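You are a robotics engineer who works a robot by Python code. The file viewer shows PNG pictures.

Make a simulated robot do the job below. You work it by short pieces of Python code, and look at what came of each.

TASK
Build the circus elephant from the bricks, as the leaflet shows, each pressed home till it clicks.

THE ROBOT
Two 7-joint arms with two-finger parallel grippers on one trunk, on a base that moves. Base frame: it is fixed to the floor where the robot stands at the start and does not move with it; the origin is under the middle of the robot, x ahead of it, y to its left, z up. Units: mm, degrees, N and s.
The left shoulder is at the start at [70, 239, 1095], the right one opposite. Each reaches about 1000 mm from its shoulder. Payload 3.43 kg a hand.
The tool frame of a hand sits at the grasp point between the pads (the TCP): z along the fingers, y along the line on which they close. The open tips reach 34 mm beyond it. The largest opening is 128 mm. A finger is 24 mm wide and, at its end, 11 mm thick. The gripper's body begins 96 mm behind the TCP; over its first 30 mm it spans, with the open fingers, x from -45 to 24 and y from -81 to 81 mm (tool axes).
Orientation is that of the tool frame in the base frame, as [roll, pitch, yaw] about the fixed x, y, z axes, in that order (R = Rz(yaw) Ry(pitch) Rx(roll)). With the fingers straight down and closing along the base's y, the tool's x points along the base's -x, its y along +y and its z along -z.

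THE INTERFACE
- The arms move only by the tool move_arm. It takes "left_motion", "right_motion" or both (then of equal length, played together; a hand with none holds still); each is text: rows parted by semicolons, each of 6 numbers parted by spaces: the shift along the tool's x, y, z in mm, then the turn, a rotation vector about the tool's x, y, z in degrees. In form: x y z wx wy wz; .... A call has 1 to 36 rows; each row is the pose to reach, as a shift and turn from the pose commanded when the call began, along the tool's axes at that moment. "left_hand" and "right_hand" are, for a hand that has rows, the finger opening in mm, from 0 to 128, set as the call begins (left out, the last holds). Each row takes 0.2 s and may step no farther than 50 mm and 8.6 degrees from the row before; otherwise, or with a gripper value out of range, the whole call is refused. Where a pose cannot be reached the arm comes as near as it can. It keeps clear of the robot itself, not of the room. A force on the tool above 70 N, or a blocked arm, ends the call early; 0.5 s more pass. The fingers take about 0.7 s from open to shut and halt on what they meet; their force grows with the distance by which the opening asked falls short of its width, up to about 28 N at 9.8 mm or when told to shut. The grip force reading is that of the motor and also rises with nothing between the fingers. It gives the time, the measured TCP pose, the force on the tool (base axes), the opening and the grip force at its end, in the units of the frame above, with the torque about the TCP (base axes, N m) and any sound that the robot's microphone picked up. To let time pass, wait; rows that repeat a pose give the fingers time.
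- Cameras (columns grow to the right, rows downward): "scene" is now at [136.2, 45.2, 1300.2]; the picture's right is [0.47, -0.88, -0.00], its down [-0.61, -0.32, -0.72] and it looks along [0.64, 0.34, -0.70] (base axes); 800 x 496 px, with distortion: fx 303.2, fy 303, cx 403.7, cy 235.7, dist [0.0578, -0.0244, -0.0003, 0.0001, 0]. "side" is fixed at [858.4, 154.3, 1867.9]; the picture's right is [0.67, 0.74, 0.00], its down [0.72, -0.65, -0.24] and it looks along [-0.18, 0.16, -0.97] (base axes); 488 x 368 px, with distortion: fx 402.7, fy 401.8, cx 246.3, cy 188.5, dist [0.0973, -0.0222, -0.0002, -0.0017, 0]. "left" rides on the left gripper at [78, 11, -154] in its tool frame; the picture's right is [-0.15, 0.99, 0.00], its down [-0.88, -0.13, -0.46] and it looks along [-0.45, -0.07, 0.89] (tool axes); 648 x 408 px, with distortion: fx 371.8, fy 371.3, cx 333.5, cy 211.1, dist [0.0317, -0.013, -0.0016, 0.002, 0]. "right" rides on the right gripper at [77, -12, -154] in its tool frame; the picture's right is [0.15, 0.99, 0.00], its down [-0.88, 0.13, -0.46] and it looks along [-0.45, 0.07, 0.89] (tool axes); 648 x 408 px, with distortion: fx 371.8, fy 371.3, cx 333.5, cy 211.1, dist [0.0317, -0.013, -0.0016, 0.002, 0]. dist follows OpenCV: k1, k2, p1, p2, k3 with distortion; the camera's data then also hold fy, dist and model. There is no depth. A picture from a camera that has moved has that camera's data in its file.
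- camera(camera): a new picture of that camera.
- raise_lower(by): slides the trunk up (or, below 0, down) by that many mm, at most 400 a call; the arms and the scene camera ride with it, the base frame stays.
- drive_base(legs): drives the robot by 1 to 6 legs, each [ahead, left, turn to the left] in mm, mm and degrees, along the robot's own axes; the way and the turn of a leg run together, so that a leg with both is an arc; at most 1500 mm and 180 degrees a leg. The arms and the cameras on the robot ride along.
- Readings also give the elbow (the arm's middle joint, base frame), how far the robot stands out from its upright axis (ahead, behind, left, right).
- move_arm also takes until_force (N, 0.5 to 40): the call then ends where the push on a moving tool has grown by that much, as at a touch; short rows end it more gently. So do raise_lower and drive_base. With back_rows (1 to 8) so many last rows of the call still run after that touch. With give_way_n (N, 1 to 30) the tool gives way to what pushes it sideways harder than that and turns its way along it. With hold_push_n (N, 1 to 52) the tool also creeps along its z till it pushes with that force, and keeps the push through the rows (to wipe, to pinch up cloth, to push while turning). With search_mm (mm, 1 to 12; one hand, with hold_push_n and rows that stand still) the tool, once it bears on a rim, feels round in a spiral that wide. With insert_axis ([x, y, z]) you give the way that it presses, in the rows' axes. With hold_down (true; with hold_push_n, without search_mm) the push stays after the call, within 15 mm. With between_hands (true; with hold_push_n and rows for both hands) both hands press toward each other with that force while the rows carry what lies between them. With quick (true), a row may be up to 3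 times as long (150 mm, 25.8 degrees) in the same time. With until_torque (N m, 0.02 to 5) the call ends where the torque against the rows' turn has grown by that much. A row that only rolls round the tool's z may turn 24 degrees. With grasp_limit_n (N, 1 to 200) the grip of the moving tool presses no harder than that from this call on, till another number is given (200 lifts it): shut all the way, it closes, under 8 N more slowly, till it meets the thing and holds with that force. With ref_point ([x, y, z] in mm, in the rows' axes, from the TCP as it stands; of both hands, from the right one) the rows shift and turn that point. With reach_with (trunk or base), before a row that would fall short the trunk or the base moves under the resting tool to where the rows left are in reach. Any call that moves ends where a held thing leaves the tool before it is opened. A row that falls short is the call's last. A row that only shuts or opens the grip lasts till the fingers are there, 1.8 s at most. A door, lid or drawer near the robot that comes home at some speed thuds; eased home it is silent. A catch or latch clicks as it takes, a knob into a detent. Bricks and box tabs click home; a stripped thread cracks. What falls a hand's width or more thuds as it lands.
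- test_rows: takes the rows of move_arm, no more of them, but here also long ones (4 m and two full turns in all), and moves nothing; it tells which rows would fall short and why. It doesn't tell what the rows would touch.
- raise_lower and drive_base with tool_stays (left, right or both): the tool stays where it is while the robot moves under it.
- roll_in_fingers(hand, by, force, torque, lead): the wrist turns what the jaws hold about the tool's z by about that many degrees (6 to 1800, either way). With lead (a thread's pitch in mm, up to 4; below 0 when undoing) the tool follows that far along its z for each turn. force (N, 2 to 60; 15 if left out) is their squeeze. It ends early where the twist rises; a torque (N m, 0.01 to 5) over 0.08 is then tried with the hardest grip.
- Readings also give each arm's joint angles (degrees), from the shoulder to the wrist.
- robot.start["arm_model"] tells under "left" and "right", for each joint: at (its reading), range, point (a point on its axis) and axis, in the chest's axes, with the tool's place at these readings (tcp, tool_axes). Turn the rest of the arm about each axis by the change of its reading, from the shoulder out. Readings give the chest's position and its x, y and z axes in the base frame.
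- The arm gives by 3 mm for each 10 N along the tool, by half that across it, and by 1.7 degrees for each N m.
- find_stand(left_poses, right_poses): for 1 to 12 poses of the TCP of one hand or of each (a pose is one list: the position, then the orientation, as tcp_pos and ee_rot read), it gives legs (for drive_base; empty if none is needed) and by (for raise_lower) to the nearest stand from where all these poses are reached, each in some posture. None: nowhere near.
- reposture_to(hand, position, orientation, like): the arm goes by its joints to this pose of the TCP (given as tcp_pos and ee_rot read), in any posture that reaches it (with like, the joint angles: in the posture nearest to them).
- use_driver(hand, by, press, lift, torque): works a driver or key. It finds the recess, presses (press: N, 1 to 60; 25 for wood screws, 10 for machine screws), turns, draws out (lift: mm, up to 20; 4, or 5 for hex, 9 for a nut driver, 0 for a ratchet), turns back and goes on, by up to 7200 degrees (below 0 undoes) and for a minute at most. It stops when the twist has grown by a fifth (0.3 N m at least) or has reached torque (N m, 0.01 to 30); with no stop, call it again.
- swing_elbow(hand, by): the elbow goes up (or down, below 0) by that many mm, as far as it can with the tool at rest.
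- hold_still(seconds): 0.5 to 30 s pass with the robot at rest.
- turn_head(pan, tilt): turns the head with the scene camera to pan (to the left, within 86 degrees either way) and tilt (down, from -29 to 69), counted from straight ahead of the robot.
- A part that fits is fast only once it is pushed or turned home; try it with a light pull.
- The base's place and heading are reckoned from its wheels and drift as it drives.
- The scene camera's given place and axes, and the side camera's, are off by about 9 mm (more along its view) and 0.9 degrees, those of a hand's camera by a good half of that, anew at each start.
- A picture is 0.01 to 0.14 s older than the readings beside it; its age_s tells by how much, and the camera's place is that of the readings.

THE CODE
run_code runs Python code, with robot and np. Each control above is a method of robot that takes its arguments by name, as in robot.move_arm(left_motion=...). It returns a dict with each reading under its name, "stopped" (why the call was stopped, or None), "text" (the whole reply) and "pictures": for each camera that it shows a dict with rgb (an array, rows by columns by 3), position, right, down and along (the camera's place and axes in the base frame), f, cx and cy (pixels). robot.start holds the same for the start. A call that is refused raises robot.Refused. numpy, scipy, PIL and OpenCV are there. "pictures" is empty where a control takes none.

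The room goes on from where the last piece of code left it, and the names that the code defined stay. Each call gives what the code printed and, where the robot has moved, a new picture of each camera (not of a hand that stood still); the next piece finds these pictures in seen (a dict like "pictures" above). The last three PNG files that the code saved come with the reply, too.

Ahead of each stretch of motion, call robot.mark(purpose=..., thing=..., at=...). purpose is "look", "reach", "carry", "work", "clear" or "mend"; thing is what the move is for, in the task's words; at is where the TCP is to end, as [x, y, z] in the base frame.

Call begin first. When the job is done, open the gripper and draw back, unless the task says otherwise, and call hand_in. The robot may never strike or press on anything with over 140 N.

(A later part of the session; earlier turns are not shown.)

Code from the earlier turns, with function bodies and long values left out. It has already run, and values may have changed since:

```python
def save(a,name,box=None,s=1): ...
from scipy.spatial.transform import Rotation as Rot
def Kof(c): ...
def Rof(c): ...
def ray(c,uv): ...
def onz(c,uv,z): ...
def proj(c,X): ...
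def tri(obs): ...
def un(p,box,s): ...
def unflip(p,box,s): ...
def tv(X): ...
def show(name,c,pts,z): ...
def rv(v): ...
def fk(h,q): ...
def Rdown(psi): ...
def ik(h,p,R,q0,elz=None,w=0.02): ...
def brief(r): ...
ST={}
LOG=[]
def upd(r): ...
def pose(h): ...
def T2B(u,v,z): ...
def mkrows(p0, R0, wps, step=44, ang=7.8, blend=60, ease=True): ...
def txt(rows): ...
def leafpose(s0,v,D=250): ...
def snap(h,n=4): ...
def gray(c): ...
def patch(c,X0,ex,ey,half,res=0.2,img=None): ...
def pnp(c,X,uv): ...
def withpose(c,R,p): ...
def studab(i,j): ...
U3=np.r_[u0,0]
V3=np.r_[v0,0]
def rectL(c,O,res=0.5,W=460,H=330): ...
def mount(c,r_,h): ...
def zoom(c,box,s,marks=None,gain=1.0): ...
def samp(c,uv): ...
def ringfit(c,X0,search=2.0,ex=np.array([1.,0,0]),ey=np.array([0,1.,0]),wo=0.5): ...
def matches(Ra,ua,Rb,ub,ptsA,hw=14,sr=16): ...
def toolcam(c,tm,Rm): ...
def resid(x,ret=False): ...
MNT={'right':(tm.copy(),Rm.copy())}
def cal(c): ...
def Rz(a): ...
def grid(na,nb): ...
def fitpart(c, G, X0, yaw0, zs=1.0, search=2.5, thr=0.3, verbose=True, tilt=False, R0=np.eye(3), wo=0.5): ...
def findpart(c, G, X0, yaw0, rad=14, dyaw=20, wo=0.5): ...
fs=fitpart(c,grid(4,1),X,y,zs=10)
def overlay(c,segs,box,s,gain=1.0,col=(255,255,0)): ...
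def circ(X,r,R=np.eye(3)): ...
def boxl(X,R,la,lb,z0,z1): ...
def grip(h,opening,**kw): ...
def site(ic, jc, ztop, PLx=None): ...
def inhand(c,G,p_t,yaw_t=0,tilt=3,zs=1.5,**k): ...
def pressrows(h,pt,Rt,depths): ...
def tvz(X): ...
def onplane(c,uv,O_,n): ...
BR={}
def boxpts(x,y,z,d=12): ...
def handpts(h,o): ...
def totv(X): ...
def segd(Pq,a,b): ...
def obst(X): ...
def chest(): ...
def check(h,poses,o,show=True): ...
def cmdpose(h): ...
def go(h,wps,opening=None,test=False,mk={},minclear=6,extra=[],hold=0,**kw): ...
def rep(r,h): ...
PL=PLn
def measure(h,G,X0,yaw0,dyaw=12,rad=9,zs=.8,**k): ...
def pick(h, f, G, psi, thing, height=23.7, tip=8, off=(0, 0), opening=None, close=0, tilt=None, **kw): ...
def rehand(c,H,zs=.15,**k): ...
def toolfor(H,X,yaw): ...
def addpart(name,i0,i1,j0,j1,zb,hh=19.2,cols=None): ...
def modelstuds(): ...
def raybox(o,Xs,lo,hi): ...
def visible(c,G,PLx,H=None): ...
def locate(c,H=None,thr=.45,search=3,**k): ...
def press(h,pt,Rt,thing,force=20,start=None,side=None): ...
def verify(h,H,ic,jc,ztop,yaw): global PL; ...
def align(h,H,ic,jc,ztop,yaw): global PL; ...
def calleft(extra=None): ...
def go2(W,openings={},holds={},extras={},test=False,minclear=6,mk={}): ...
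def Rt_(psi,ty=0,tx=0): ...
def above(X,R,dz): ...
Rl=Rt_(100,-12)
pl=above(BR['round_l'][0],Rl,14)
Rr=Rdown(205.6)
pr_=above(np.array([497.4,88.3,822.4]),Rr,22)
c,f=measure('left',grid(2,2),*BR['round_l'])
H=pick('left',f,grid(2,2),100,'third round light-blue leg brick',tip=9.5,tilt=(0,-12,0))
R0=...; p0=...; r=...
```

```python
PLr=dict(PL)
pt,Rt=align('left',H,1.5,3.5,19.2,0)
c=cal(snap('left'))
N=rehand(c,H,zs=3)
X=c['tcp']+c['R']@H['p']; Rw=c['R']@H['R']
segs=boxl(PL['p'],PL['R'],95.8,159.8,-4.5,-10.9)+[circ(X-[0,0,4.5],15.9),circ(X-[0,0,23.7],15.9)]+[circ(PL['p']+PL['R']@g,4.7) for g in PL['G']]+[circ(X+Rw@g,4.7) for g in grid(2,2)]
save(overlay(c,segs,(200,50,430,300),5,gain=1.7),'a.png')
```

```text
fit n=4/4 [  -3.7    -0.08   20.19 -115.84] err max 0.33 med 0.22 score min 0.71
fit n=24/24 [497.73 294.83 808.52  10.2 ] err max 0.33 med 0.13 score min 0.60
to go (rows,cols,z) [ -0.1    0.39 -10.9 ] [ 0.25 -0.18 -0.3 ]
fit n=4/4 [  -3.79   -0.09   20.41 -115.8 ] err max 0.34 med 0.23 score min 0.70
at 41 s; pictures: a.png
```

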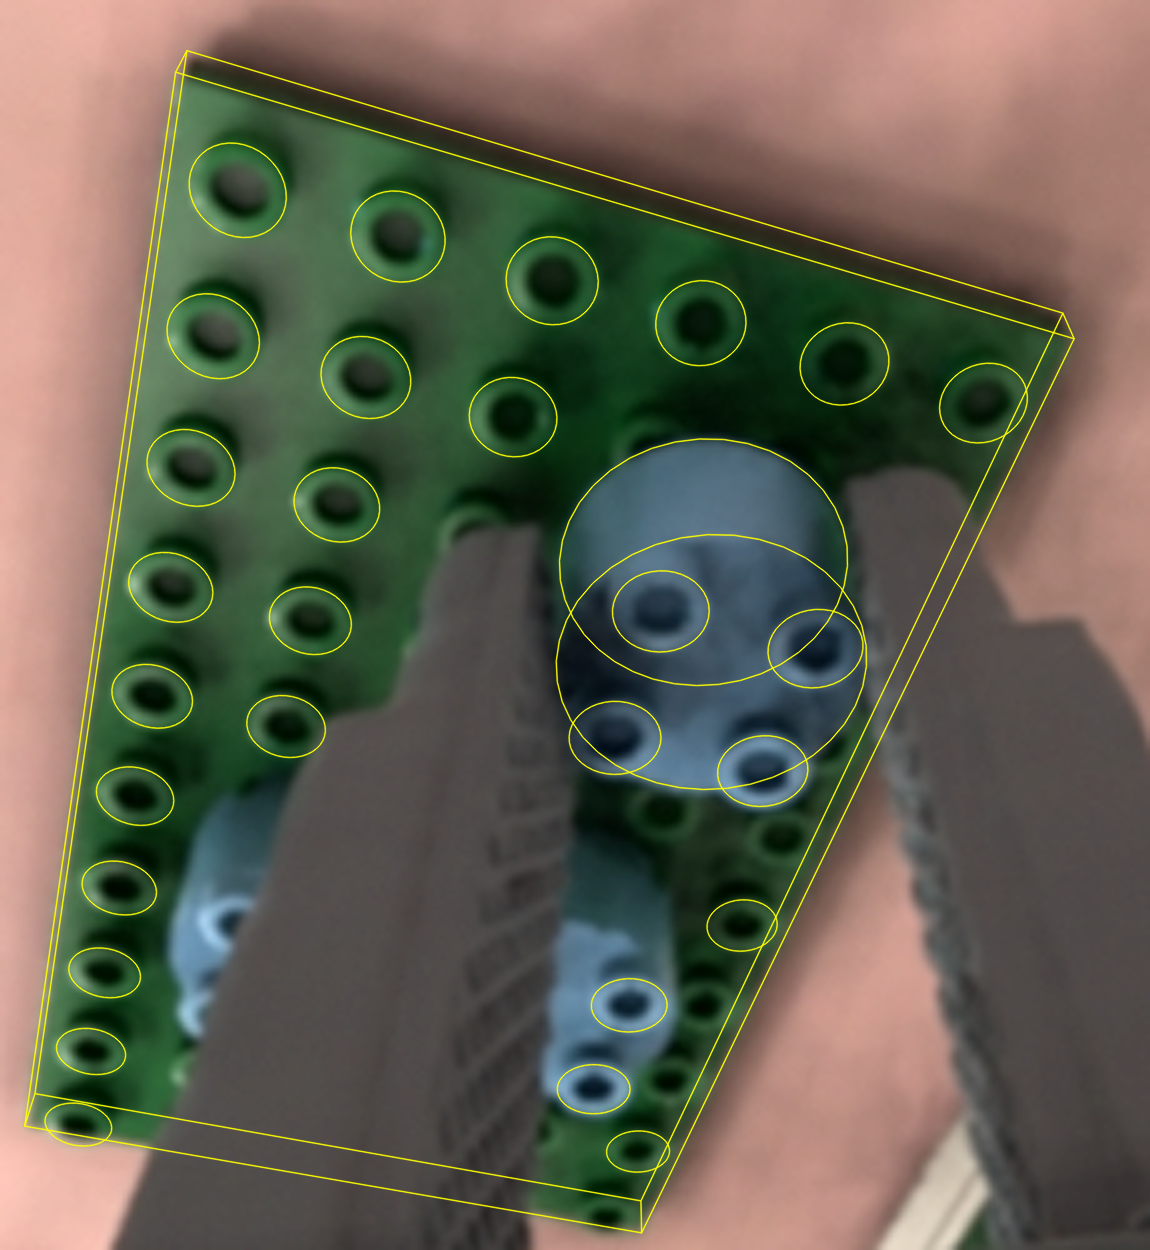

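```python
r=press('left',pt,Rt,'third round light-blue leg brick')
verify('left',H,1.5,3.5,19.2,0)
```

```text
t 44.4 stop None | left [498.9, 350.6, 846.6] [179.7, 12.0, 126.1] F [0.2, 0.5, -1.3] T [0.07, 0.0, 0.02] open 30.5 grip 28.1 q [  45.   36. -100.  128.   32.  -76.   34.] elb [   7.  437. 1128.]
   >> heard: click
fit n=4/4 [  -3.73   -0.08   20.31 -115.85] err max 0.37 med 0.25 score min 0.75
fit n=25/25 [495.79 295.17 809.93  10.32] err max 0.40 med 0.14 score min 0.61
seat error (rows,cols,z) [ 0.44 -1.1  -1.62] yaw 0.16910779610358873 slip [-0.03 -0.    0.12]
at 44 s; pictures: scene, left, side
```

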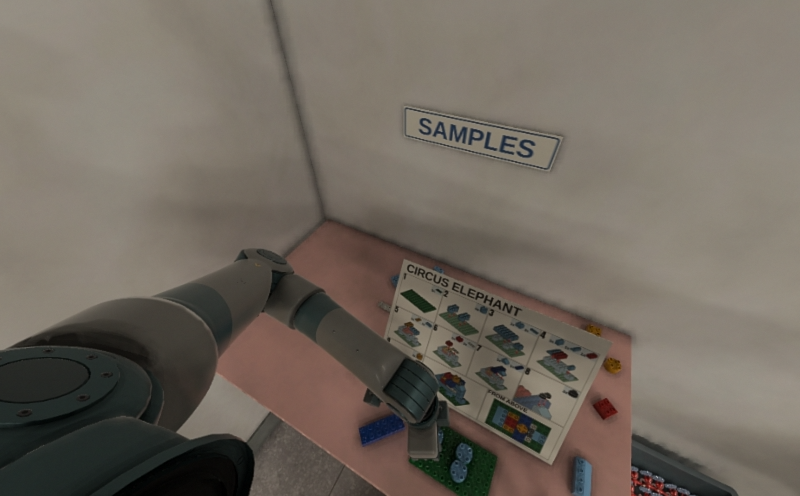

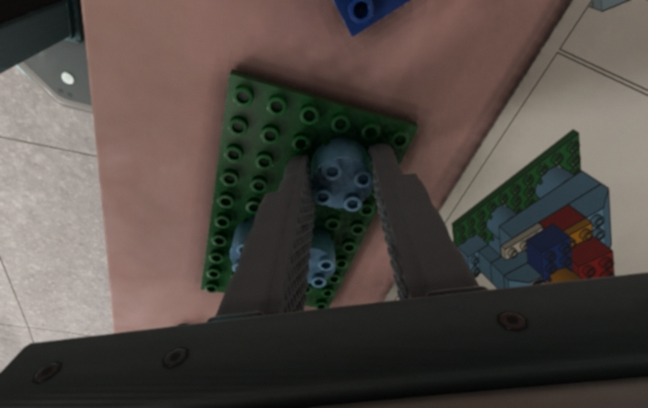

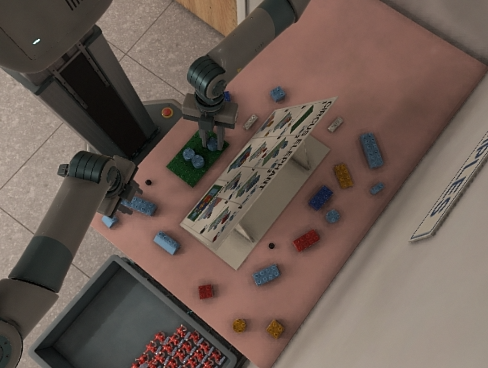

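```python
addpart('leg3',1,2,3,4,0)
ZB=822.2; ZP=ZB-12.8
PL['p'][2]=ZP
def pick(h,f,G,psi,thing,height=23.7,tip=8,off=(0,0),opening=None,close=0,tilt=None,**kw):
    Rg=Rdown(psi)
    if tilt is not None: Rg=Rg@rv(np.radians(tilt))
    ptip=f['p']+Rz(f['yaw'])@np.r_[off,0]+[0,0,tip-height]; pg=ptip-34*Rg[:,2]
    robot.mark(purpose='reach',thing=thing,at=list(pg))
    p0,R0=pose(h); d=max(min((p0[2]-pg[2])*.6,height-tip+3),3)
    r=go(h,[(pg+[0,0,d],Rg,6),(pg,Rg)],opening=opening,mk=dict(step=22))
    if r is None or r['stopped']: return None
    c1=cal(snap(h,3)); f1=fitpart(c1,G,f['p'],f['yaw'],zs=.15)
    p_t=Rg.T@(f['p']-pg)
    if f1 is not None:
        e=c1['R'].T@(f1['p']-c1['tcp'])-p_t; print('offset before closing',e)
        if np.abs(e[:2]).max()>2.5: print('NOT CLOSED'); return None
    r=grip(h,close,**kw)
    c2=cal(snap(h)); 
    if f1 is not None: p_t[2]+=(e[2]+(c1['tcp'][2]+c2['tcp'][2])/2*0+ (c2['tcp'][2]-pg[2]))/3; p_t[0]+=e[0]
    R0t=c2['R'].T@Rz(psi)
    ct=withpose(c2,MNT[h][1],MNT[h][0])
    H=fitpart(ct,G,p_t,f['yaw']-psi,zs=.1,R0=R0t)
    H['G0']=G; H['R0']=R0t; H['height']=height; return H
def measure(h,G,X0,yaw0,dyaw=12,rad=9,zs=.2,z=None,**k):
    X0=np.r_[X0[:2],z or (ZB if X0[2]>816 else ZP)]
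    c=cal(snap(h)); X,y=findpart(c,G,X0,yaw0,rad=rad,dyaw=dyaw); return c,fitpart(c,G,X,y,zs=zs,**k)
p0,R0=pose('left'); Rb=Rdown(180); pb=above(BR['round_b'][0],Rb,16)
Rm_=Rt_(160,-4)
W=[(p0+[0,0,60],R0,30),(T2B(95,85,1110),Rt_(145,-8),60),(T2B(240,95,1175),Rm_,80),(T2B(392,95,1130),Rb,70),(pb,Rb)]
go('left',W,opening=44,hold=1,test=True,extra=[(pb-[0,0,32],Rb)])
```

```text
clear {'hand-leaflet': (41, 18), 'hand-wall': (41, 14), 'arm-leaflet': (10, 20), 'arm-wall': (42, 15)} of 21 q end [ 61.  12. -83.  50.  68. -73.  29.] elbow [ 125.  272. 1190.]
NOT MOVED 21 rows; every row is in reach
at 44 s; pictures: scene, side
```

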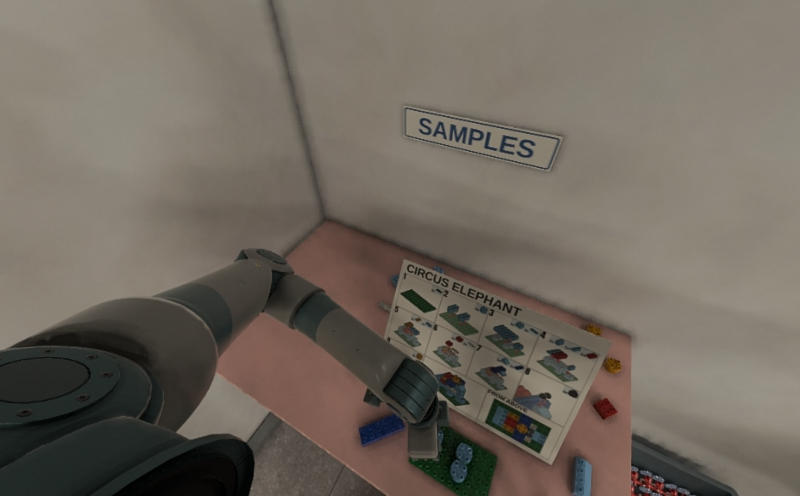

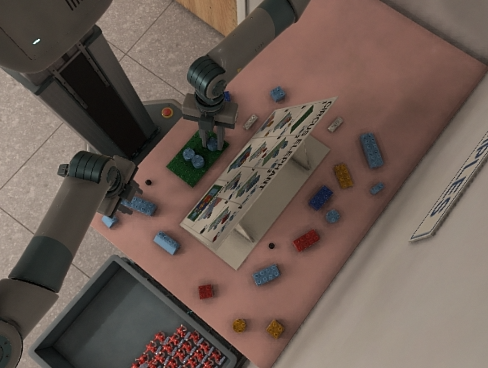

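```python
pb=above(BR['round_b'][0],Rb,70); W[-1]=(pb,Rb)
robot.mark(purpose='reach',thing='fourth round light-blue leg brick',at=list(pb))
r=go('left',W,opening=44,hold=1)
check('left',[(pb-[0,0,86],Rb)],44)
```

```text
clear {'hand-leaflet': (41, 18), 'hand-wall': (41, 14), 'arm-leaflet': (72, 18), 'arm-wall': (42, 14)} of 19 q end [ 66.  17. -82.  63.  70. -81.  35.] elbow [ 136.  308. 1228.]
t 49.8 stop None | left [869.1, 453.0, 925.6] [179.7, -0.2, 179.8] F [1.0, -0.9, 0.7] T [0.01, -0.03, 0.04] open 44.7 grip 0.1 q [ 66.  17. -81.  64.  69. -81.  36.] elb [ 135.  312. 1229.]
clear {'hand-leaflet': (56, 0), 'hand-wall': (42, 0), 'arm-leaflet': (10, 0), 'arm-wall': (43, 0)} of 1 q end [ 61.  13. -82.  51.  67. -73.  29.] elbow [ 126.  274. 1188.]
at 50 s; pictures: scene, left, side
```

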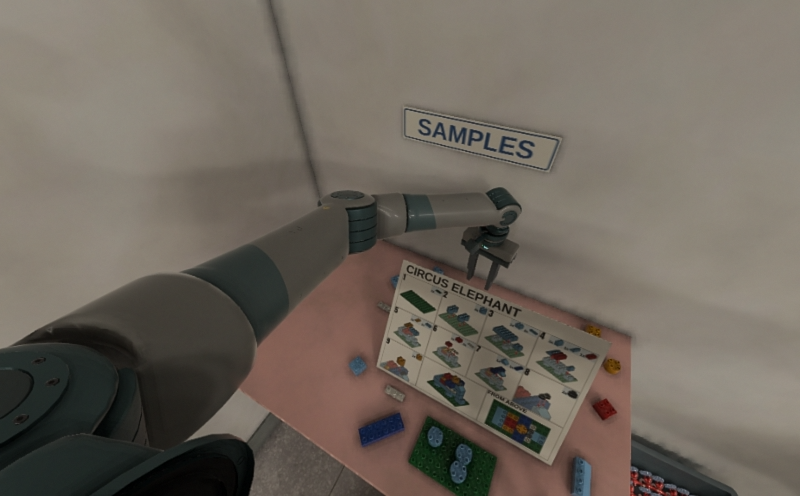

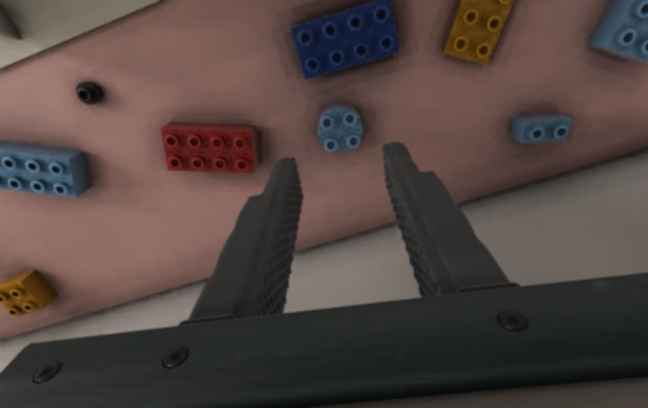

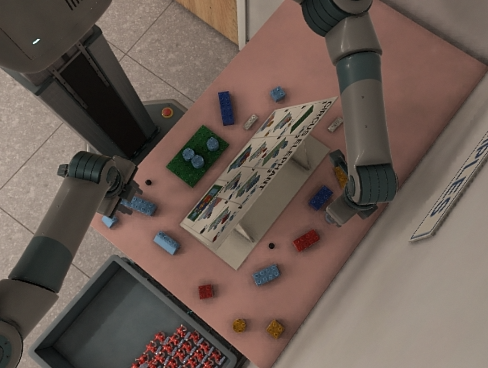

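```python
robot.mark(purpose='reach',thing='fourth round light-blue leg brick',at=list(pb))
r=upd(robot.swing_elbow(hand='left',by=80)); rep(r,'left')
c,f=measure('left',grid(2,2),*BR['round_b'])
for k,G in (('red4',grid(4,2)),('lb12',grid(2,1))):
    X,y=findpart(c,G,np.r_[BR[k][0][:2],ZB],BR[k][1],rad=6,dyaw=6); g=fitpart(c,G,X,y,zs=.3); print(k,tvz(g['p'])); BR[k]=(g['p'],g['yaw'])
H=pick('left',f,grid(2,2),180+f['yaw'],'fourth round light-blue leg brick')
```

```text
t 51.1 stop None | left [869.1, 453.1, 926.1] [179.7, -0.1, 179.9] F [-0.1, 0.1, 0.0] T [0.01, -0.04, 0.0] open 44.7 grip 0.0 q [  80.   16. -110.   64.   90.  -66.   39.] elb [ 160.  303. 1305.]
fit n=4/4 [866.73 454.1  822.13   0.65] err max 0.17 med 0.10 score min 0.68
fit n=8/8 [867.33 358.16 821.67  79.25] err max 0.14 med 0.06 score min 0.65
red4 [375.86   1.78 821.67]
fit n=2/2 [889.97 595.98 822.26  84.95] err max 0.09 med 0.09 score min 0.64
lb12 [439.54 232.09 822.26]
clear {'hand-leaflet': (43, 1), 'hand-wall': (39, 0), 'arm-leaflet': (37, 4), 'arm-wall': (40, 0)} of 5 q end [  71.   12. -110.   51.   90.  -60.   32.] elbow [ 152.  267. 1244.]
t 52.5 stop None | left [864.5, 453.3, 840.4] [-179.8, -0.2, -179.5] F [-0.2, 0.2, 0.9] T [-0.01, 0.03, 0.01] open 44.7 grip 0.1 q [  71.   12. -110.   52.   89.  -60.   34.] elb [ 149.  275. 1248.]
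fit n=4/4 [865.37 453.97 821.92   1.24] err max 0.31 med 0.23 score min 0.72
offset before closing [-0.94  0.73  0.17]
t 53.0 stop None | left [864.3, 453.3, 840.2] [-179.9, -0.2, -179.4] F [0.2, -0.4, -0.5] T [-0.01, -0.02, 0.05] open 30.3 grip 28.5 q [  71.   12. -110.   52.   89.  -60.   34.] elb [ 149.  275. 1248.]
fit n=4/4 [  -1.33    0.09   18.34 -179.72] err max 0.74 med 0.46 score min 0.56
at 53 s; pictures: scene, left, side
```

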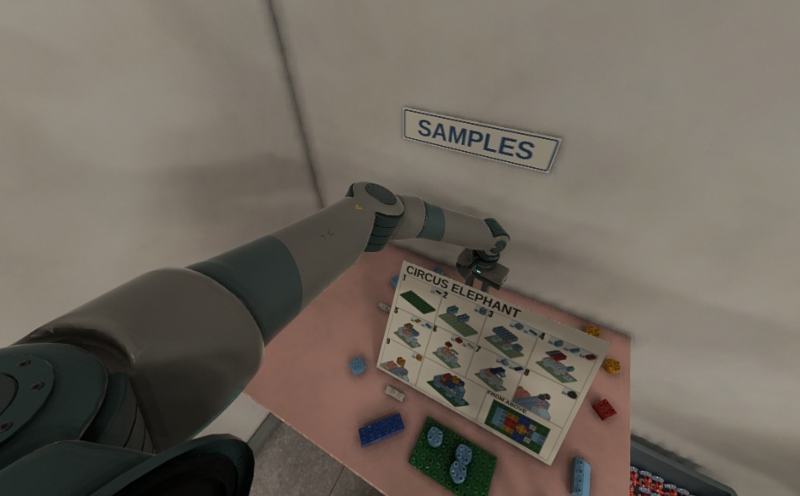

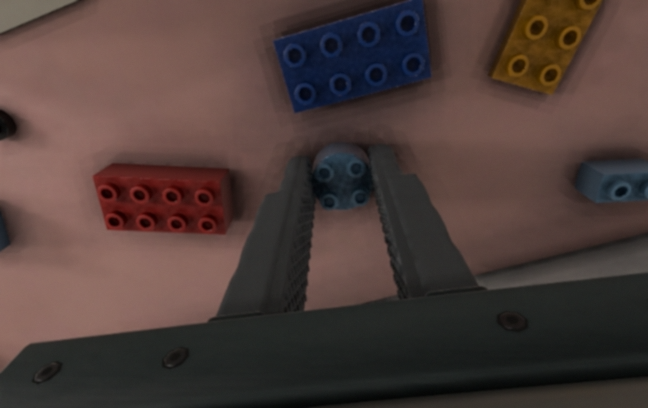

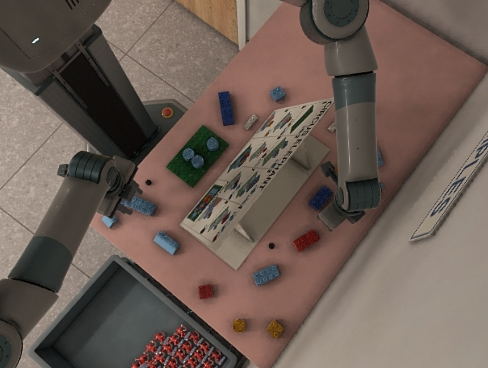

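```python
pt,Rt=toolfor(H,site(1.5,1.5-2/16,19.2+4.5+6),PL['yaw'])
p0,R0=pose('left')
robot.mark(purpose='carry',thing='fourth round light-blue leg brick',at=list(pt))
r=go('left',[(np.r_[p0[:2],1140],R0,70),(T2B(235,85,1185),Rt,80),(T2B(70,60,1080),Rt,70),(pt+[0,0,50],Rt,35),(pt,Rt)])
if r: pt,Rt=align('left',H,1.5,1.5,19.2,0)
```

```text
clear {'hand-leaflet': (40, 1), 'hand-wall': (42, 0), 'arm-leaflet': (56, 0), 'arm-wall': (43, 0)} of 21 q end [  66.   21. -125.  127.   44.  -73.  120.] elbow [ 120.  337. 1212.]
t 57.7 stop None | left [468.3, 339.7, 857.0] [-179.7, 0.2, -170.0] F [0.3, 0.8, -0.3] T [0.01, -0.02, -0.03] open 30.3 grip 28.0 q [  68.   19. -127.  128.   44.  -72.  123.] elb [ 128.  329. 1220.]
fit n=4/4 [  -1.24    0.01   18.39 -179.07] err max 0.56 med 0.42 score min 0.72
fit n=31/31 [497.16 296.36 809.47  10.34] err max 0.53 med 0.18 score min 0.62
to go (rows,cols,z) [ 3.44  0.22 -9.94] [ 0.13  0.43 -0.64]
at 58 s; pictures: scene, left, side
```

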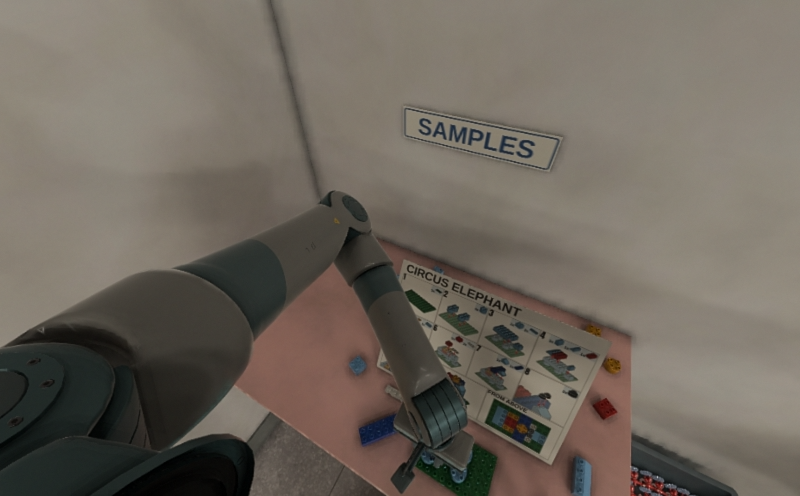

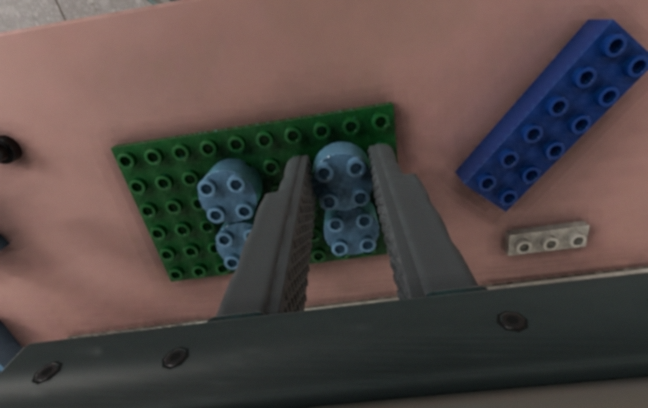

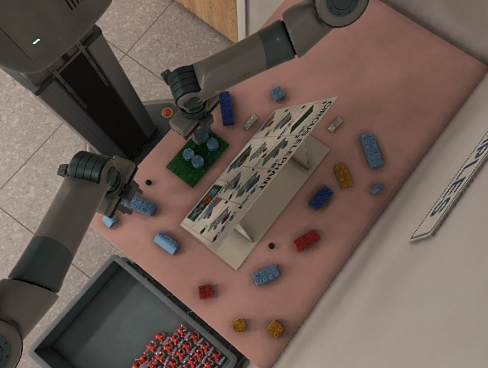

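```python
r=press('left',pt-0.1*U3,Rt,'fourth round light-blue leg brick')
verify('left',H,1.5,1.5,19.2,0)
```

```text
t 60.6 stop None | left [470.9, 339.1, 846.9] [179.9, -0.2, -170.5] F [-0.5, 0.0, 5.6] T [-0.04, -0.06, 0.03] open 30.3 grip 27.7 q [  67.   19. -127.  126.   44.  -72.  121.] elb [ 126.  329. 1214.]
   >> heard: click
fit n=4/4 [  -1.43    0.02   18.84 -179.06] err max 0.61 med 0.40 score min 0.73
fit n=32/32 [496.33 294.89 808.53   9.87] err max 0.42 med 0.21 score min 0.66
seat error (rows,cols,z) [-0.11 -0.05  0.33] yaw 0.6284198377157963 slip [-0.19  0.    0.45]
at 61 s; pictures: scene, left, side
```

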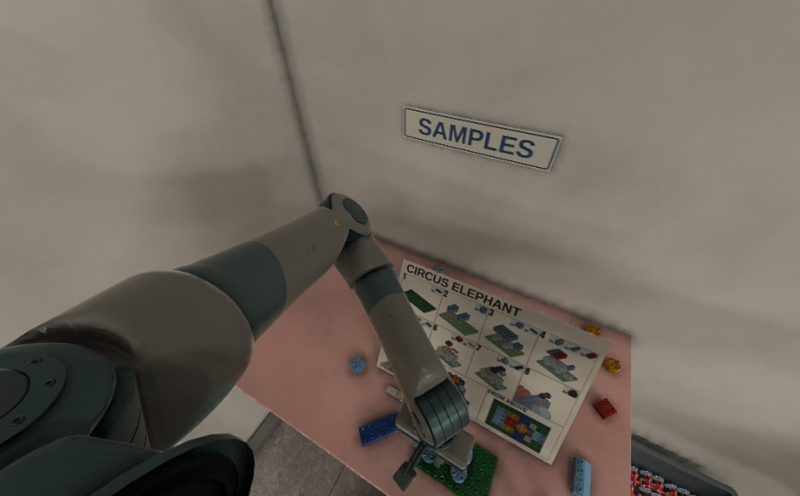

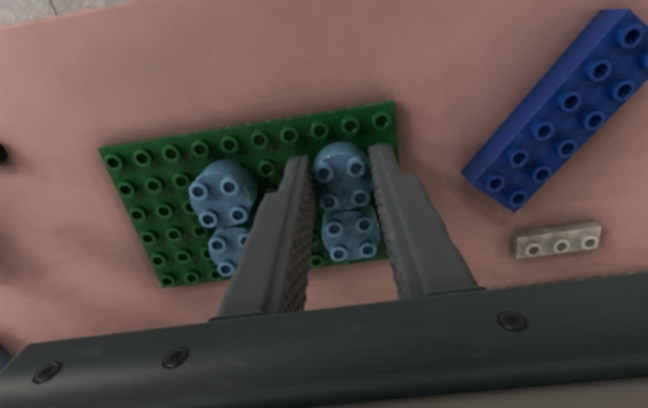

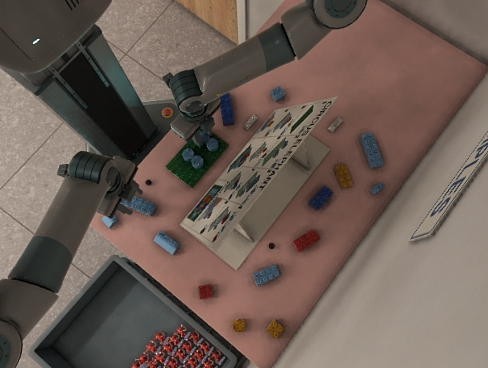

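```python
addpart('leg4',1,2,1,2,0); PL['p'][2]=ZP
BR['lb22']=(T2B(61,287.6,ZB),-8.1)
p0,R0=pose('left'); Rl=Rdown(81.9); pl=above(BR['lb22'][0],Rl,16)
robot.mark(purpose='reach',thing='light-blue 2x2 trunk brick',at=list(pl))
r=go('left',[(p0+[0,0,45],R0,18),(pl+[0,0,22],Rl,25),(pl,Rl)],opening=44,hold=1,extra=[(pl-[0,0,32],Rl)])
c,f=measure('right',grid(6,2),np.array([497.4,88.3,ZB]),25.6)
H=pick('right',f,grid(6,2),180+f['yaw'],'first light-blue 2x6 body brick')
if H:
    pt,Rt=toolfor(H,site(3.5,3.5,38.4+4.5+6),PL['yaw']+90)
    print(pt,Rot.from_matrix(Rt).as_euler('xyz',degrees=True))
    p0,R0=pose('right')
    robot.mark(purpose='carry',thing='first light-blue 2x6 body brick',at=list(pt))
    r=go('right',[(p0+[0,0,46]+8*U3,R0,22),(pt+[0,0,18],Rt,20),(pt,Rt)])
    if r: pt,Rt=align('right',H,3.5,3.5,38.4,90)
```

```text
clear {'hand-leaflet': (14, 16)} of 17 q end [  84.   46. -146.  120.   46.  -44.  -13.] elbow [  56.  507. 1333.]
t 65.7 stop None | left [509.1, 585.9, 872.6] [-179.9, 0.4, 81.7] F [-0.3, -0.4, 0.0] T [0.02, -0.02, 0.02] open 44.1 grip 0.1 q [  73.   58. -122.  124.   52.  -59.  -28.] elb [ -13.  561. 1298.]
fit n=12/12 [497.96  88.88 821.77  25.5 ] err max 0.13 med 0.07 score min 0.86
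clear {} of 3 q end [  63.   35. -127.  131. -144.   72.  -82.] elbow [  71. -493. 1207.]
t 67.3 stop None | right [498.7, 90.0, 839.9] [-179.7, 0.2, -154.3] F [-0.2, -0.1, 0.0] T [0.01, 0.01, 0.01] open 46.2 grip 0.1 q [  62.   35. -127.  132. -145.   73.  -82.] elb [  71. -496. 1207.]
fit n=12/12 [498.39  89.34 821.89  25.57] err max 0.12 med 0.04 score min 0.85
offset before closing [ 0.62 -0.37 -0.29]
t 68.1 stop None | right [498.7, 90.3, 839.9] [-179.8, 0.2, -154.9] F [-0.1, 0.1, 0.4] T [0.02, 0.0, 0.01] open 30.6 grip 27.6 q [  62.   35. -126.  132. -145.   73.  -81.] elb [  68. -494. 1206.]
fit n=12/12 [   0.6    -0.12   17.25 -180.54] err max 0.15 med 0.10 score min 0.78
[509.07 313.9  875.55] [-179.8     0.2   -79.99]
clear {'hand-leaflet': (58, 11)} of 12 q end [  78.   -1. -128.  114. -119.   62. -143.] elbow [ 167. -230. 1281.]
t 71.9 stop None | right [505.7, 313.5, 874.2] [-179.8, 0.3, -79.6] F [-0.2, 0.2, 0.0] T [-0.02, 0.03, 0.01] open 30.6 grip 28.5 q [  78.   -2. -129.  115. -120.   62. -141.] elb [ 169. -226. 1283.]
fit n=12/12 [   0.63    0.08   17.21 -180.61] err max 0.26 med 0.06 score min 0.81
fit n=22/22 [495.73 294.98 807.34   9.85] err max 0.36 med 0.11 score min 0.82
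to go (rows,cols,z) [  3.02   0.03 -11.24] [-0.1  -0.02 -0.35]
at 72 s; pictures: scene, right, left, side
```

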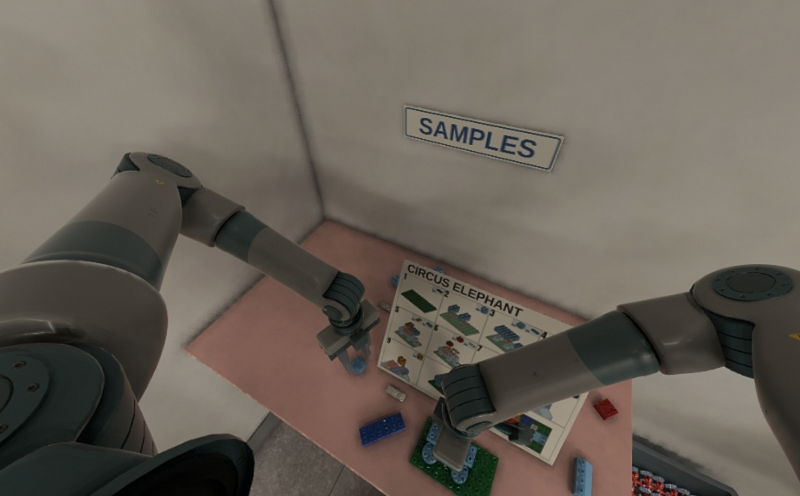

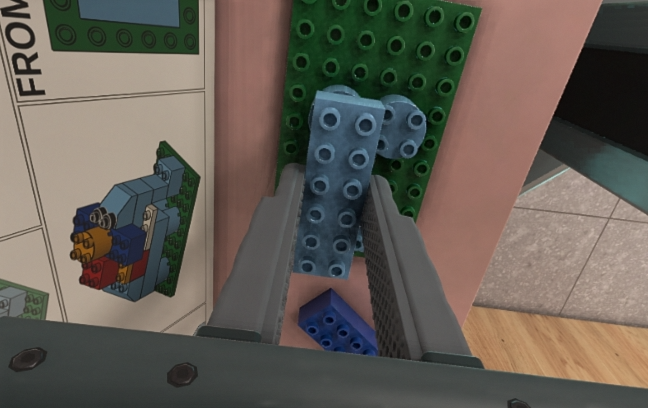

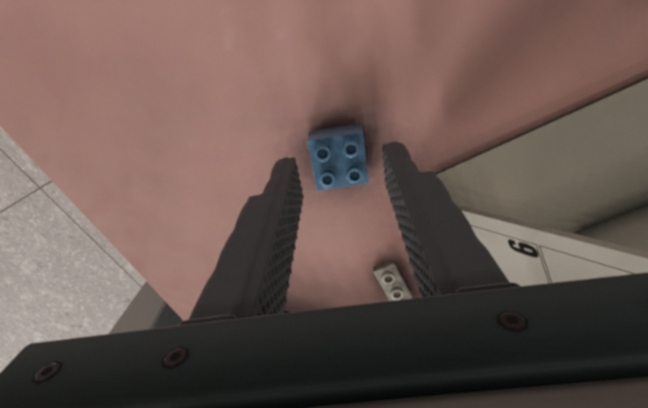

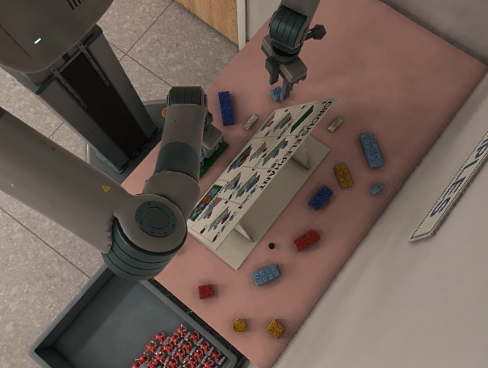

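```python
r=press('right',pt,Rt,'first light-blue 2x6 body brick',force=28)
verify('right',H,3.5,3.5,38.4,90)
```

```text
t 75.2 stop None | right [509.5, 312.5, 865.3] [-179.9, 0.1, -79.9] F [-1.3, 0.5, 5.2] T [-0.04, 0.0, -0.05] open 30.6 grip 27.8 q [  78.   -2. -129.  114. -121.   62. -142.] elb [ 169. -226. 1276.]
   >> heard: click
fit n=12/12 [   0.63    0.08   17.16 -180.62] err max 0.30 med 0.09 score min 0.80
fit n=21/21 [496.46 293.27 809.54   9.92] err max 0.41 med 0.12 score min 0.84
seat error (rows,cols,z) [0.12 0.09 0.2 ] yaw -0.03883506876687193 slip [ 0.   -0.   -0.05]
at 75 s; pictures: scene, right, side
```

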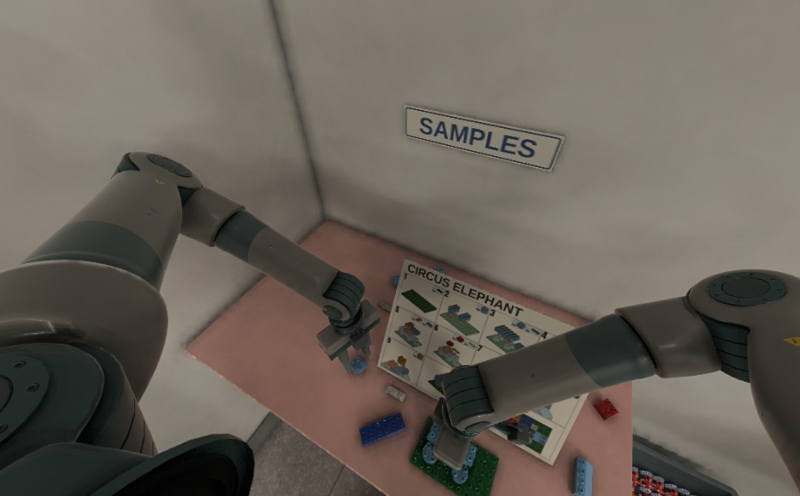

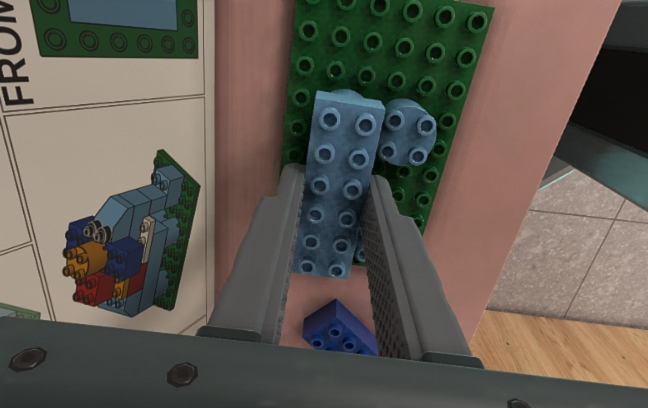

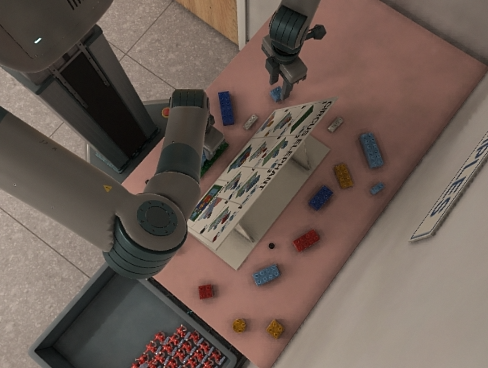

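```python
addpart('body1',1,6,3,4,19.2); PL['p'][2]=ZP
BR['slope4']=(np.r_[fs['p'][:2],ZB],12.1)
p0,R0=pose('right'); Rr=Rdown(282.1); pr_=above(BR['slope4'][0]+Rz(12.1)@[0,-6,0],Rr,16)
robot.mark(purpose='reach',thing='light-blue 2x4 slope brick',at=list(pr_))
r=go('right',[(p0+[0,0,36],R0,15),(pr_+[0,0,24]-12*U3,Rr,22),(pr_,Rr)],opening=46,hold=1,extra=[(pr_-[0,0,32],Rr)])
```

```text
clear {'hand-leaflet': (16, 6)} of 10 q end [  85.   28. -144.  117. -129.   45. -164.] elbow [ 139. -448. 1329.]
t 78.4 stop None | right [629.5, 83.1, 872.0] [-179.9, 0.1, -78.0] F [-0.1, -0.7, -0.3] T [0.0, 0.04, -0.01] open 45.4 grip 0.1 q [  89.   29. -144.  122. -128.   47. -163.] elb [ 141. -457. 1355.]
at 78 s; pictures: scene, right, side
```

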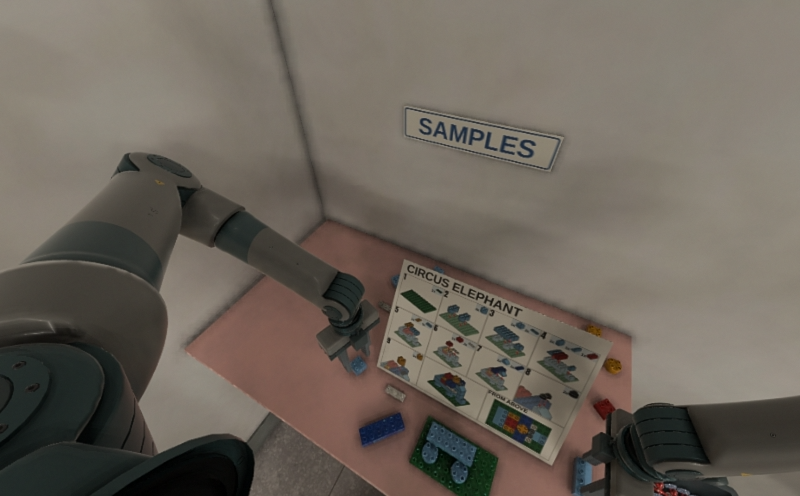

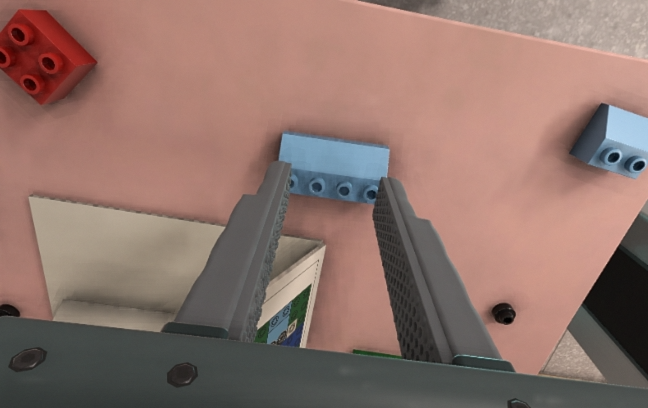

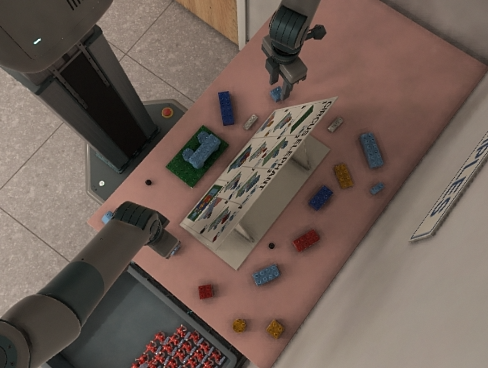

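```python
c,f=measure('left',grid(2,2),*BR['lb22'])
H=pick('left',f,grid(2,2),90+f['yaw'],'light-blue 2x2 trunk brick')
if H:
    pt,Rt=toolfor(H,site(8.5,2.5,19.2+4.5+6),PL['yaw'])
    print(pt,Rot.from_matrix(Rt).as_euler('xyz',degrees=True))
    p0,R0=pose('left')
    robot.mark(purpose='carry',thing='light-blue 2x2 trunk brick',at=list(pt))
    r=go('left',[(p0+[0,0,62]-12*U3,R0,30),(T2B(0,100,912),Rt,50),(pt+[0,0,52],Rt,18),(pt,Rt)])
    if r: pt,Rt=align('left',H,8.5,2.5,19.2,0)
```

```text
fit n=4/4 [506.99 584.66 822.28  -7.92] err max 0.09 med 0.07 score min 0.78
clear {'hand-leaflet': (14, 2)} of 3 q end [  69.   56. -123.  120.   49.  -57.  -27.] elbow [  -7.  549. 1280.]
t 79.4 stop None | left [507.0, 582.4, 840.0] [179.9, -0.1, 82.2] F [0.0, 0.5, -0.4] T [-0.03, 0.0, -0.04] open 44.1 grip 0.0 q [  69.   55. -122.  121.   48.  -57.  -26.] elb [ -11.  553. 1277.]
fit n=4/4 [506.96 584.15 822.28  -8.07] err max 0.13 med 0.07 score min 0.85
offset before closing [ 1.69 -0.31 -0.58]
t 80.6 stop None | left [506.9, 582.9, 840.0] [180.0, 0.0, 82.2] F [0.1, 0.6, 0.2] T [0.0, 0.01, 0.01] open 30.4 grip 27.5 q [  69.   56. -122.  121.   48.  -57.  -26.] elb [ -10.  552. 1280.]
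fit n=4/4 [  1.25  -0.02  17.9  -90.17] err max 0.09 med 0.04 score min 0.77
[507.72 229.   857.  ] [180.   -0.  100.2]
clear {'hand-leaflet': (25, 0), 'elbow-leaflet': (77, 11)} of 12 q end [  57.   10. -109.  115.   50.  -84.   23.] elbow [ 105.  253. 1149.]
t 84.2 stop None | left [507.7, 228.7, 855.4] [179.8, 0.0, 100.1] F [0.4, -0.3, 0.0] T [-0.03, 0.03, 0.01] open 30.4 grip 28.2 q [  57.    9. -110.  116.   50.  -84.   24.] elb [ 108.  254. 1149.]
fit n=4/4 [  1.32  -0.02  17.88 -90.14] err max 0.07 med 0.04 score min 0.79
fit n=19/19 [497.7  294.56 809.42   9.91] err max 0.78 med 0.30 score min 0.65
to go (rows,cols,z) [ 1.51  1.28 -8.9 ] [-0.04  0.2   0.06]
at 84 s; pictures: scene, left, side
```

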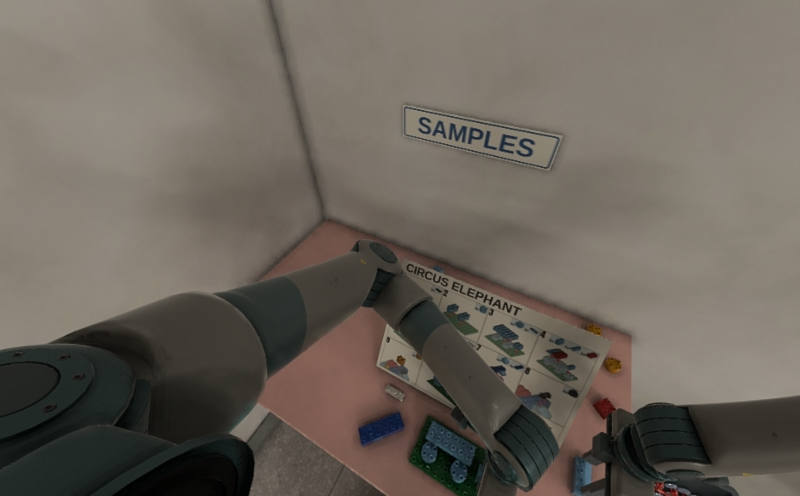

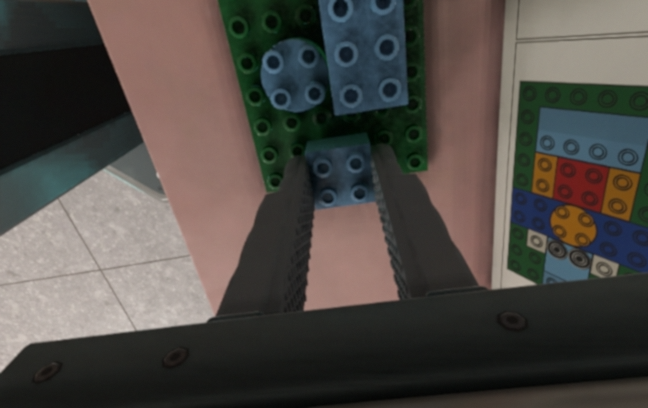

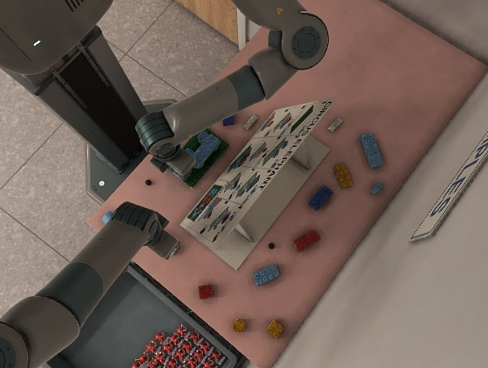

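```python
c=cal(snap('left')); g=locate(c,H,tilt=1.0)
print(np.c_[g['G'],(proj(c,g['p']+g['G']@g['R'].T)-g['uv'])])
Xs=g['p']+g['R']@np.array([0,-64,19.2]); print(Rz(PL['yaw']).T@(Xs-site(8.5,2.5,19.2)))
```

```text
fit n=19/19 [497.65 294.37 808.74   9.88  -0.34   0.24] err max 0.49 med 0.17 score min 0.64
[[-40.     8.     0.    -0.16  -0.15]
 [-24.     8.     0.    -0.21  -0.32]
 [-40.    -8.     0.    -0.03  -0.06]
 [-40.   -24.     0.     0.09  -0.03]
 [-40.   -40.     0.     0.05   0.13]
 [-24.   -40.     0.    -0.     0.02]
 [ -8.   -40.     0.    -0.03   0.34]
 [ 40.   -40.     0.    -0.48  -0.07]
 [-40.   -56.     0.     0.05   0.25]
 [ 40.   -56.     0.    -0.03   0.11]
 [ 40.   -72.     0.     0.09   0.01]
 [-24.    -8.    19.2    0.3    0.07]
 [ -8.    -8.    19.2    0.38  -0.14]
 [-24.   -24.    19.2    0.16  -0.04]
 [ -8.   -24.    19.2    0.29  -0.01]
 [  8.    -8.    38.4   -0.09  -0.02]
 [ 24.    -8.    38.4   -0.13   0.1 ]
 [  8.   -24.    38.4    0.04  -0.08]
 [ 24.   -24.    38.4   -0.16   0.07]]
[-0.02 -0.08 -0.35]
at 84 s; pictures: none, as the robot has not moved
```

```python
r=press('left',pt,Rt,'light-blue 2x2 trunk brick')
verify('left',H,8.5,2.5,19.2,0)
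```

```text
t 86.9 stop stopped in row 11 (left hand): the force on the tool changed by as much as was asked; the commanded pose now lies on the row's line, as far along as the tool got | left [510.6, 230.6, 850.8] [-179.9, -0.5, 100.2] F [0.2, -0.1, 1.5] T [-0.03, 0.02, 0.0] open 30.4 grip 28.0 q [  57.    9. -110.  114.   50.  -84.   23.] elb [ 106.  254. 1145.]
   >> stopped in row 11 (left hand): the force on the tool changed by as much as was asked; the commanded pose now lies on the row's line, as far along as the tool got
fit n=4/4 [  1.39   0.01  17.71 -90.08] err max 0.06 med 0.04 score min 0.77
fit n=17/17 [497.6  294.84 810.23  10.15] err max 0.63 med 0.20 score min 0.57
seat error (rows,cols,z) [1.46 0.02 3.67] yaw -0.14319142925305073 slip [ 0.07  0.04 -0.18]
at 87 s; pictures: scene, left, side
```

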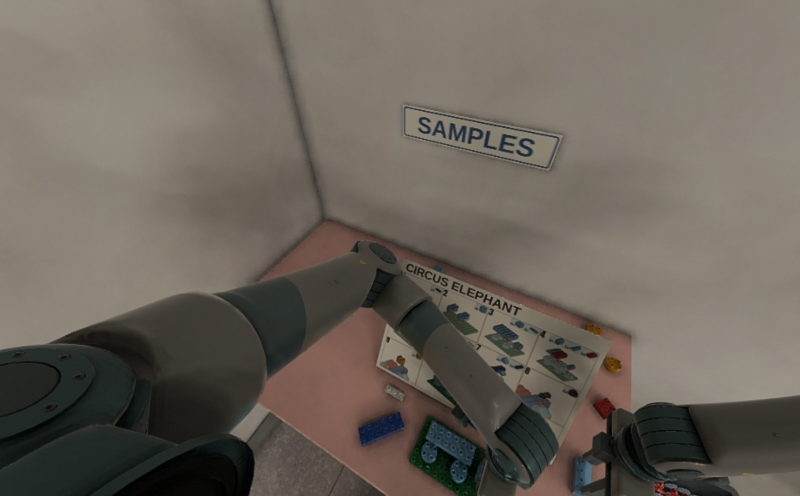

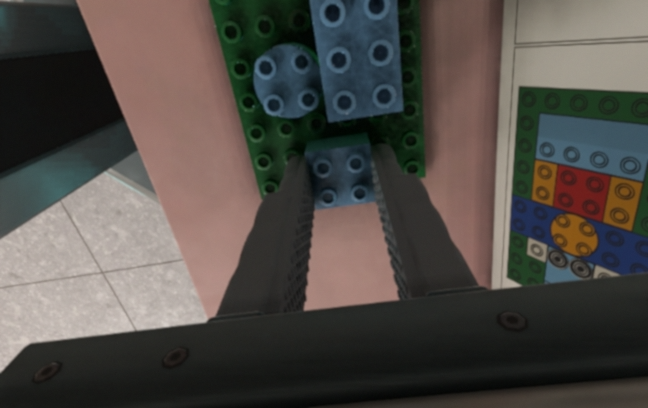

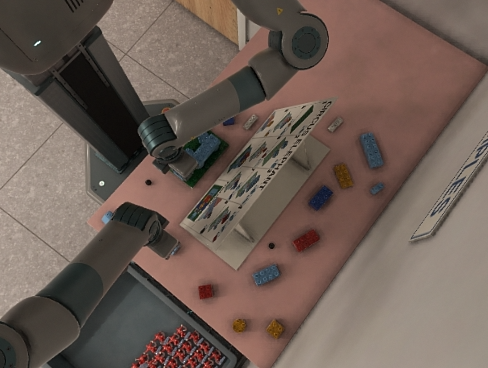

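```python
def nudge(h,pt,Rt,dz):
    rows=pressrows(h,pt,Rt,[dz])
    r=upd(robot.move_arm(**{h+'_motion':txt(rows)})); rep(r,h); return r
pt,Rt=align('left',H,8.5,2.5,19.2,0)
robot.mark(purpose='mend',thing='light-blue 2x2 trunk brick',at=list(pt+[0,0,5.5]))
r=nudge('left',pt,Rt,5.5)
pt,Rt=align('left',H,8.5,2.5,19.2,0)
```

```text
fit n=4/4 [  1.33   0.01  17.85 -90.08] err max 0.08 med 0.05 score min 0.77
fit n=18/18 [497.61 294.86 810.28  10.13] err max 0.72 med 0.21 score min 0.57
to go (rows,cols,z) [-1.49  0.21 -3.47] [-0.47 -0.19  0.13]
t 87.5 stop None | left [509.1, 230.7, 851.6] [-179.7, 0.1, 100.0] F [0.0, 0.1, 0.0] T [0.01, 0.02, -0.01] open 30.4 grip 28.0 q [  57.   10. -110.  115.   50.  -84.   23.] elb [ 104.  255. 1145.]
fit n=4/4 [  1.35   0.01  17.82 -90.07] err max 0.07 med 0.04 score min 0.77
fit n=20/20 [498.42 295.1  809.57   9.88] err max 0.63 med 0.37 score min 0.62
to go (rows,cols,z) [ 0.52 -0.07 -5.01] [ 0.15 -0.28  0.07]
at 87 s; pictures: scene, side
```

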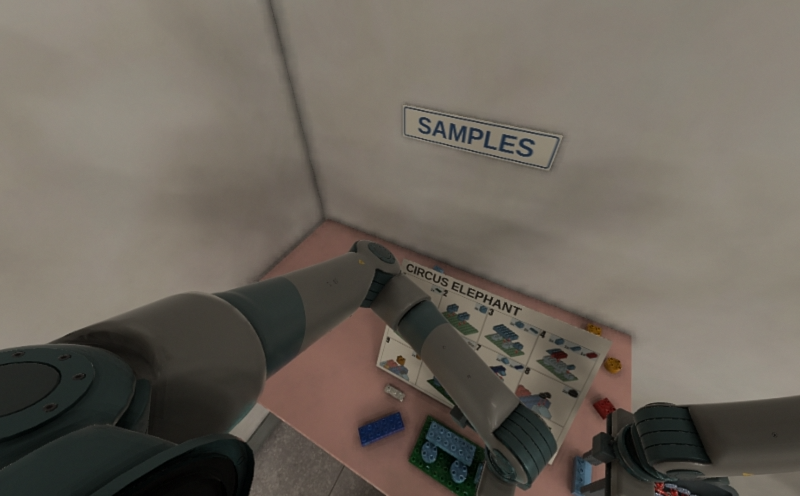

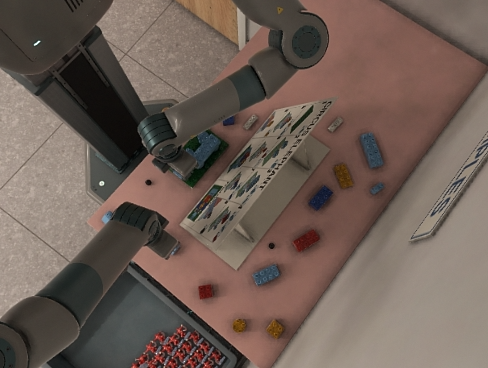

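```python
def press(h,pt,Rt,thing,force=20,gain=.7,purpose='work',end=-1.0):
    p0,R0=pose(h); top=p0[2]-pt[2]; over=force*.3+1.5
    pt=np.r_[p0[:2]+(pt[:2]-p0[:2])*gain,pt[2]]
    Rt=R0@rv(Rot.from_matrix(R0.T@Rt).as_rotvec()*.5)
    d=list(np.arange(top-.8,-over-.1,-1.6))
    if d[-1]>-over+.3: d.append(-over)
    rows=pressrows(h,pt,Rt,d+[d[-1],end])
    robot.mark(purpose=purpose,thing=thing,at=list(pt))
    r=upd(robot.move_arm(**{h+'_motion':txt(rows)},until_force=min(40,force+8),back_rows=1)); rep(r,h); LOG.append(r)
    return r
r=press('left',pt,Rt,'light-blue 2x2 trunk brick')
verify('left',H,8.5,2.5,19.2,0)
```

```text
t 90.1 stop None | left [508.5, 231.2, 846.4] [179.7, 0.2, 100.6] F [-0.3, -0.8, 1.8] T [0.09, -0.01, -0.02] open 30.4 grip 28.1 q [  56.   10. -110.  115.   48.  -84.   24.] elb [ 100.  253. 1142.]
   >> heard: click
fit n=4/4 [  1.41   0.01  17.66 -90.05] err max 0.05 med 0.05 score min 0.76
fit n=17/17 [497.09 295.54 809.99  10.29] err max 0.67 med 0.35 score min 0.62
seat error (rows,cols,z) [-0.17  0.01 -0.45] yaw 0.13909991487943785 slip [ 0.06  0.   -0.16]
at 90 s; pictures: scene, left, side
```

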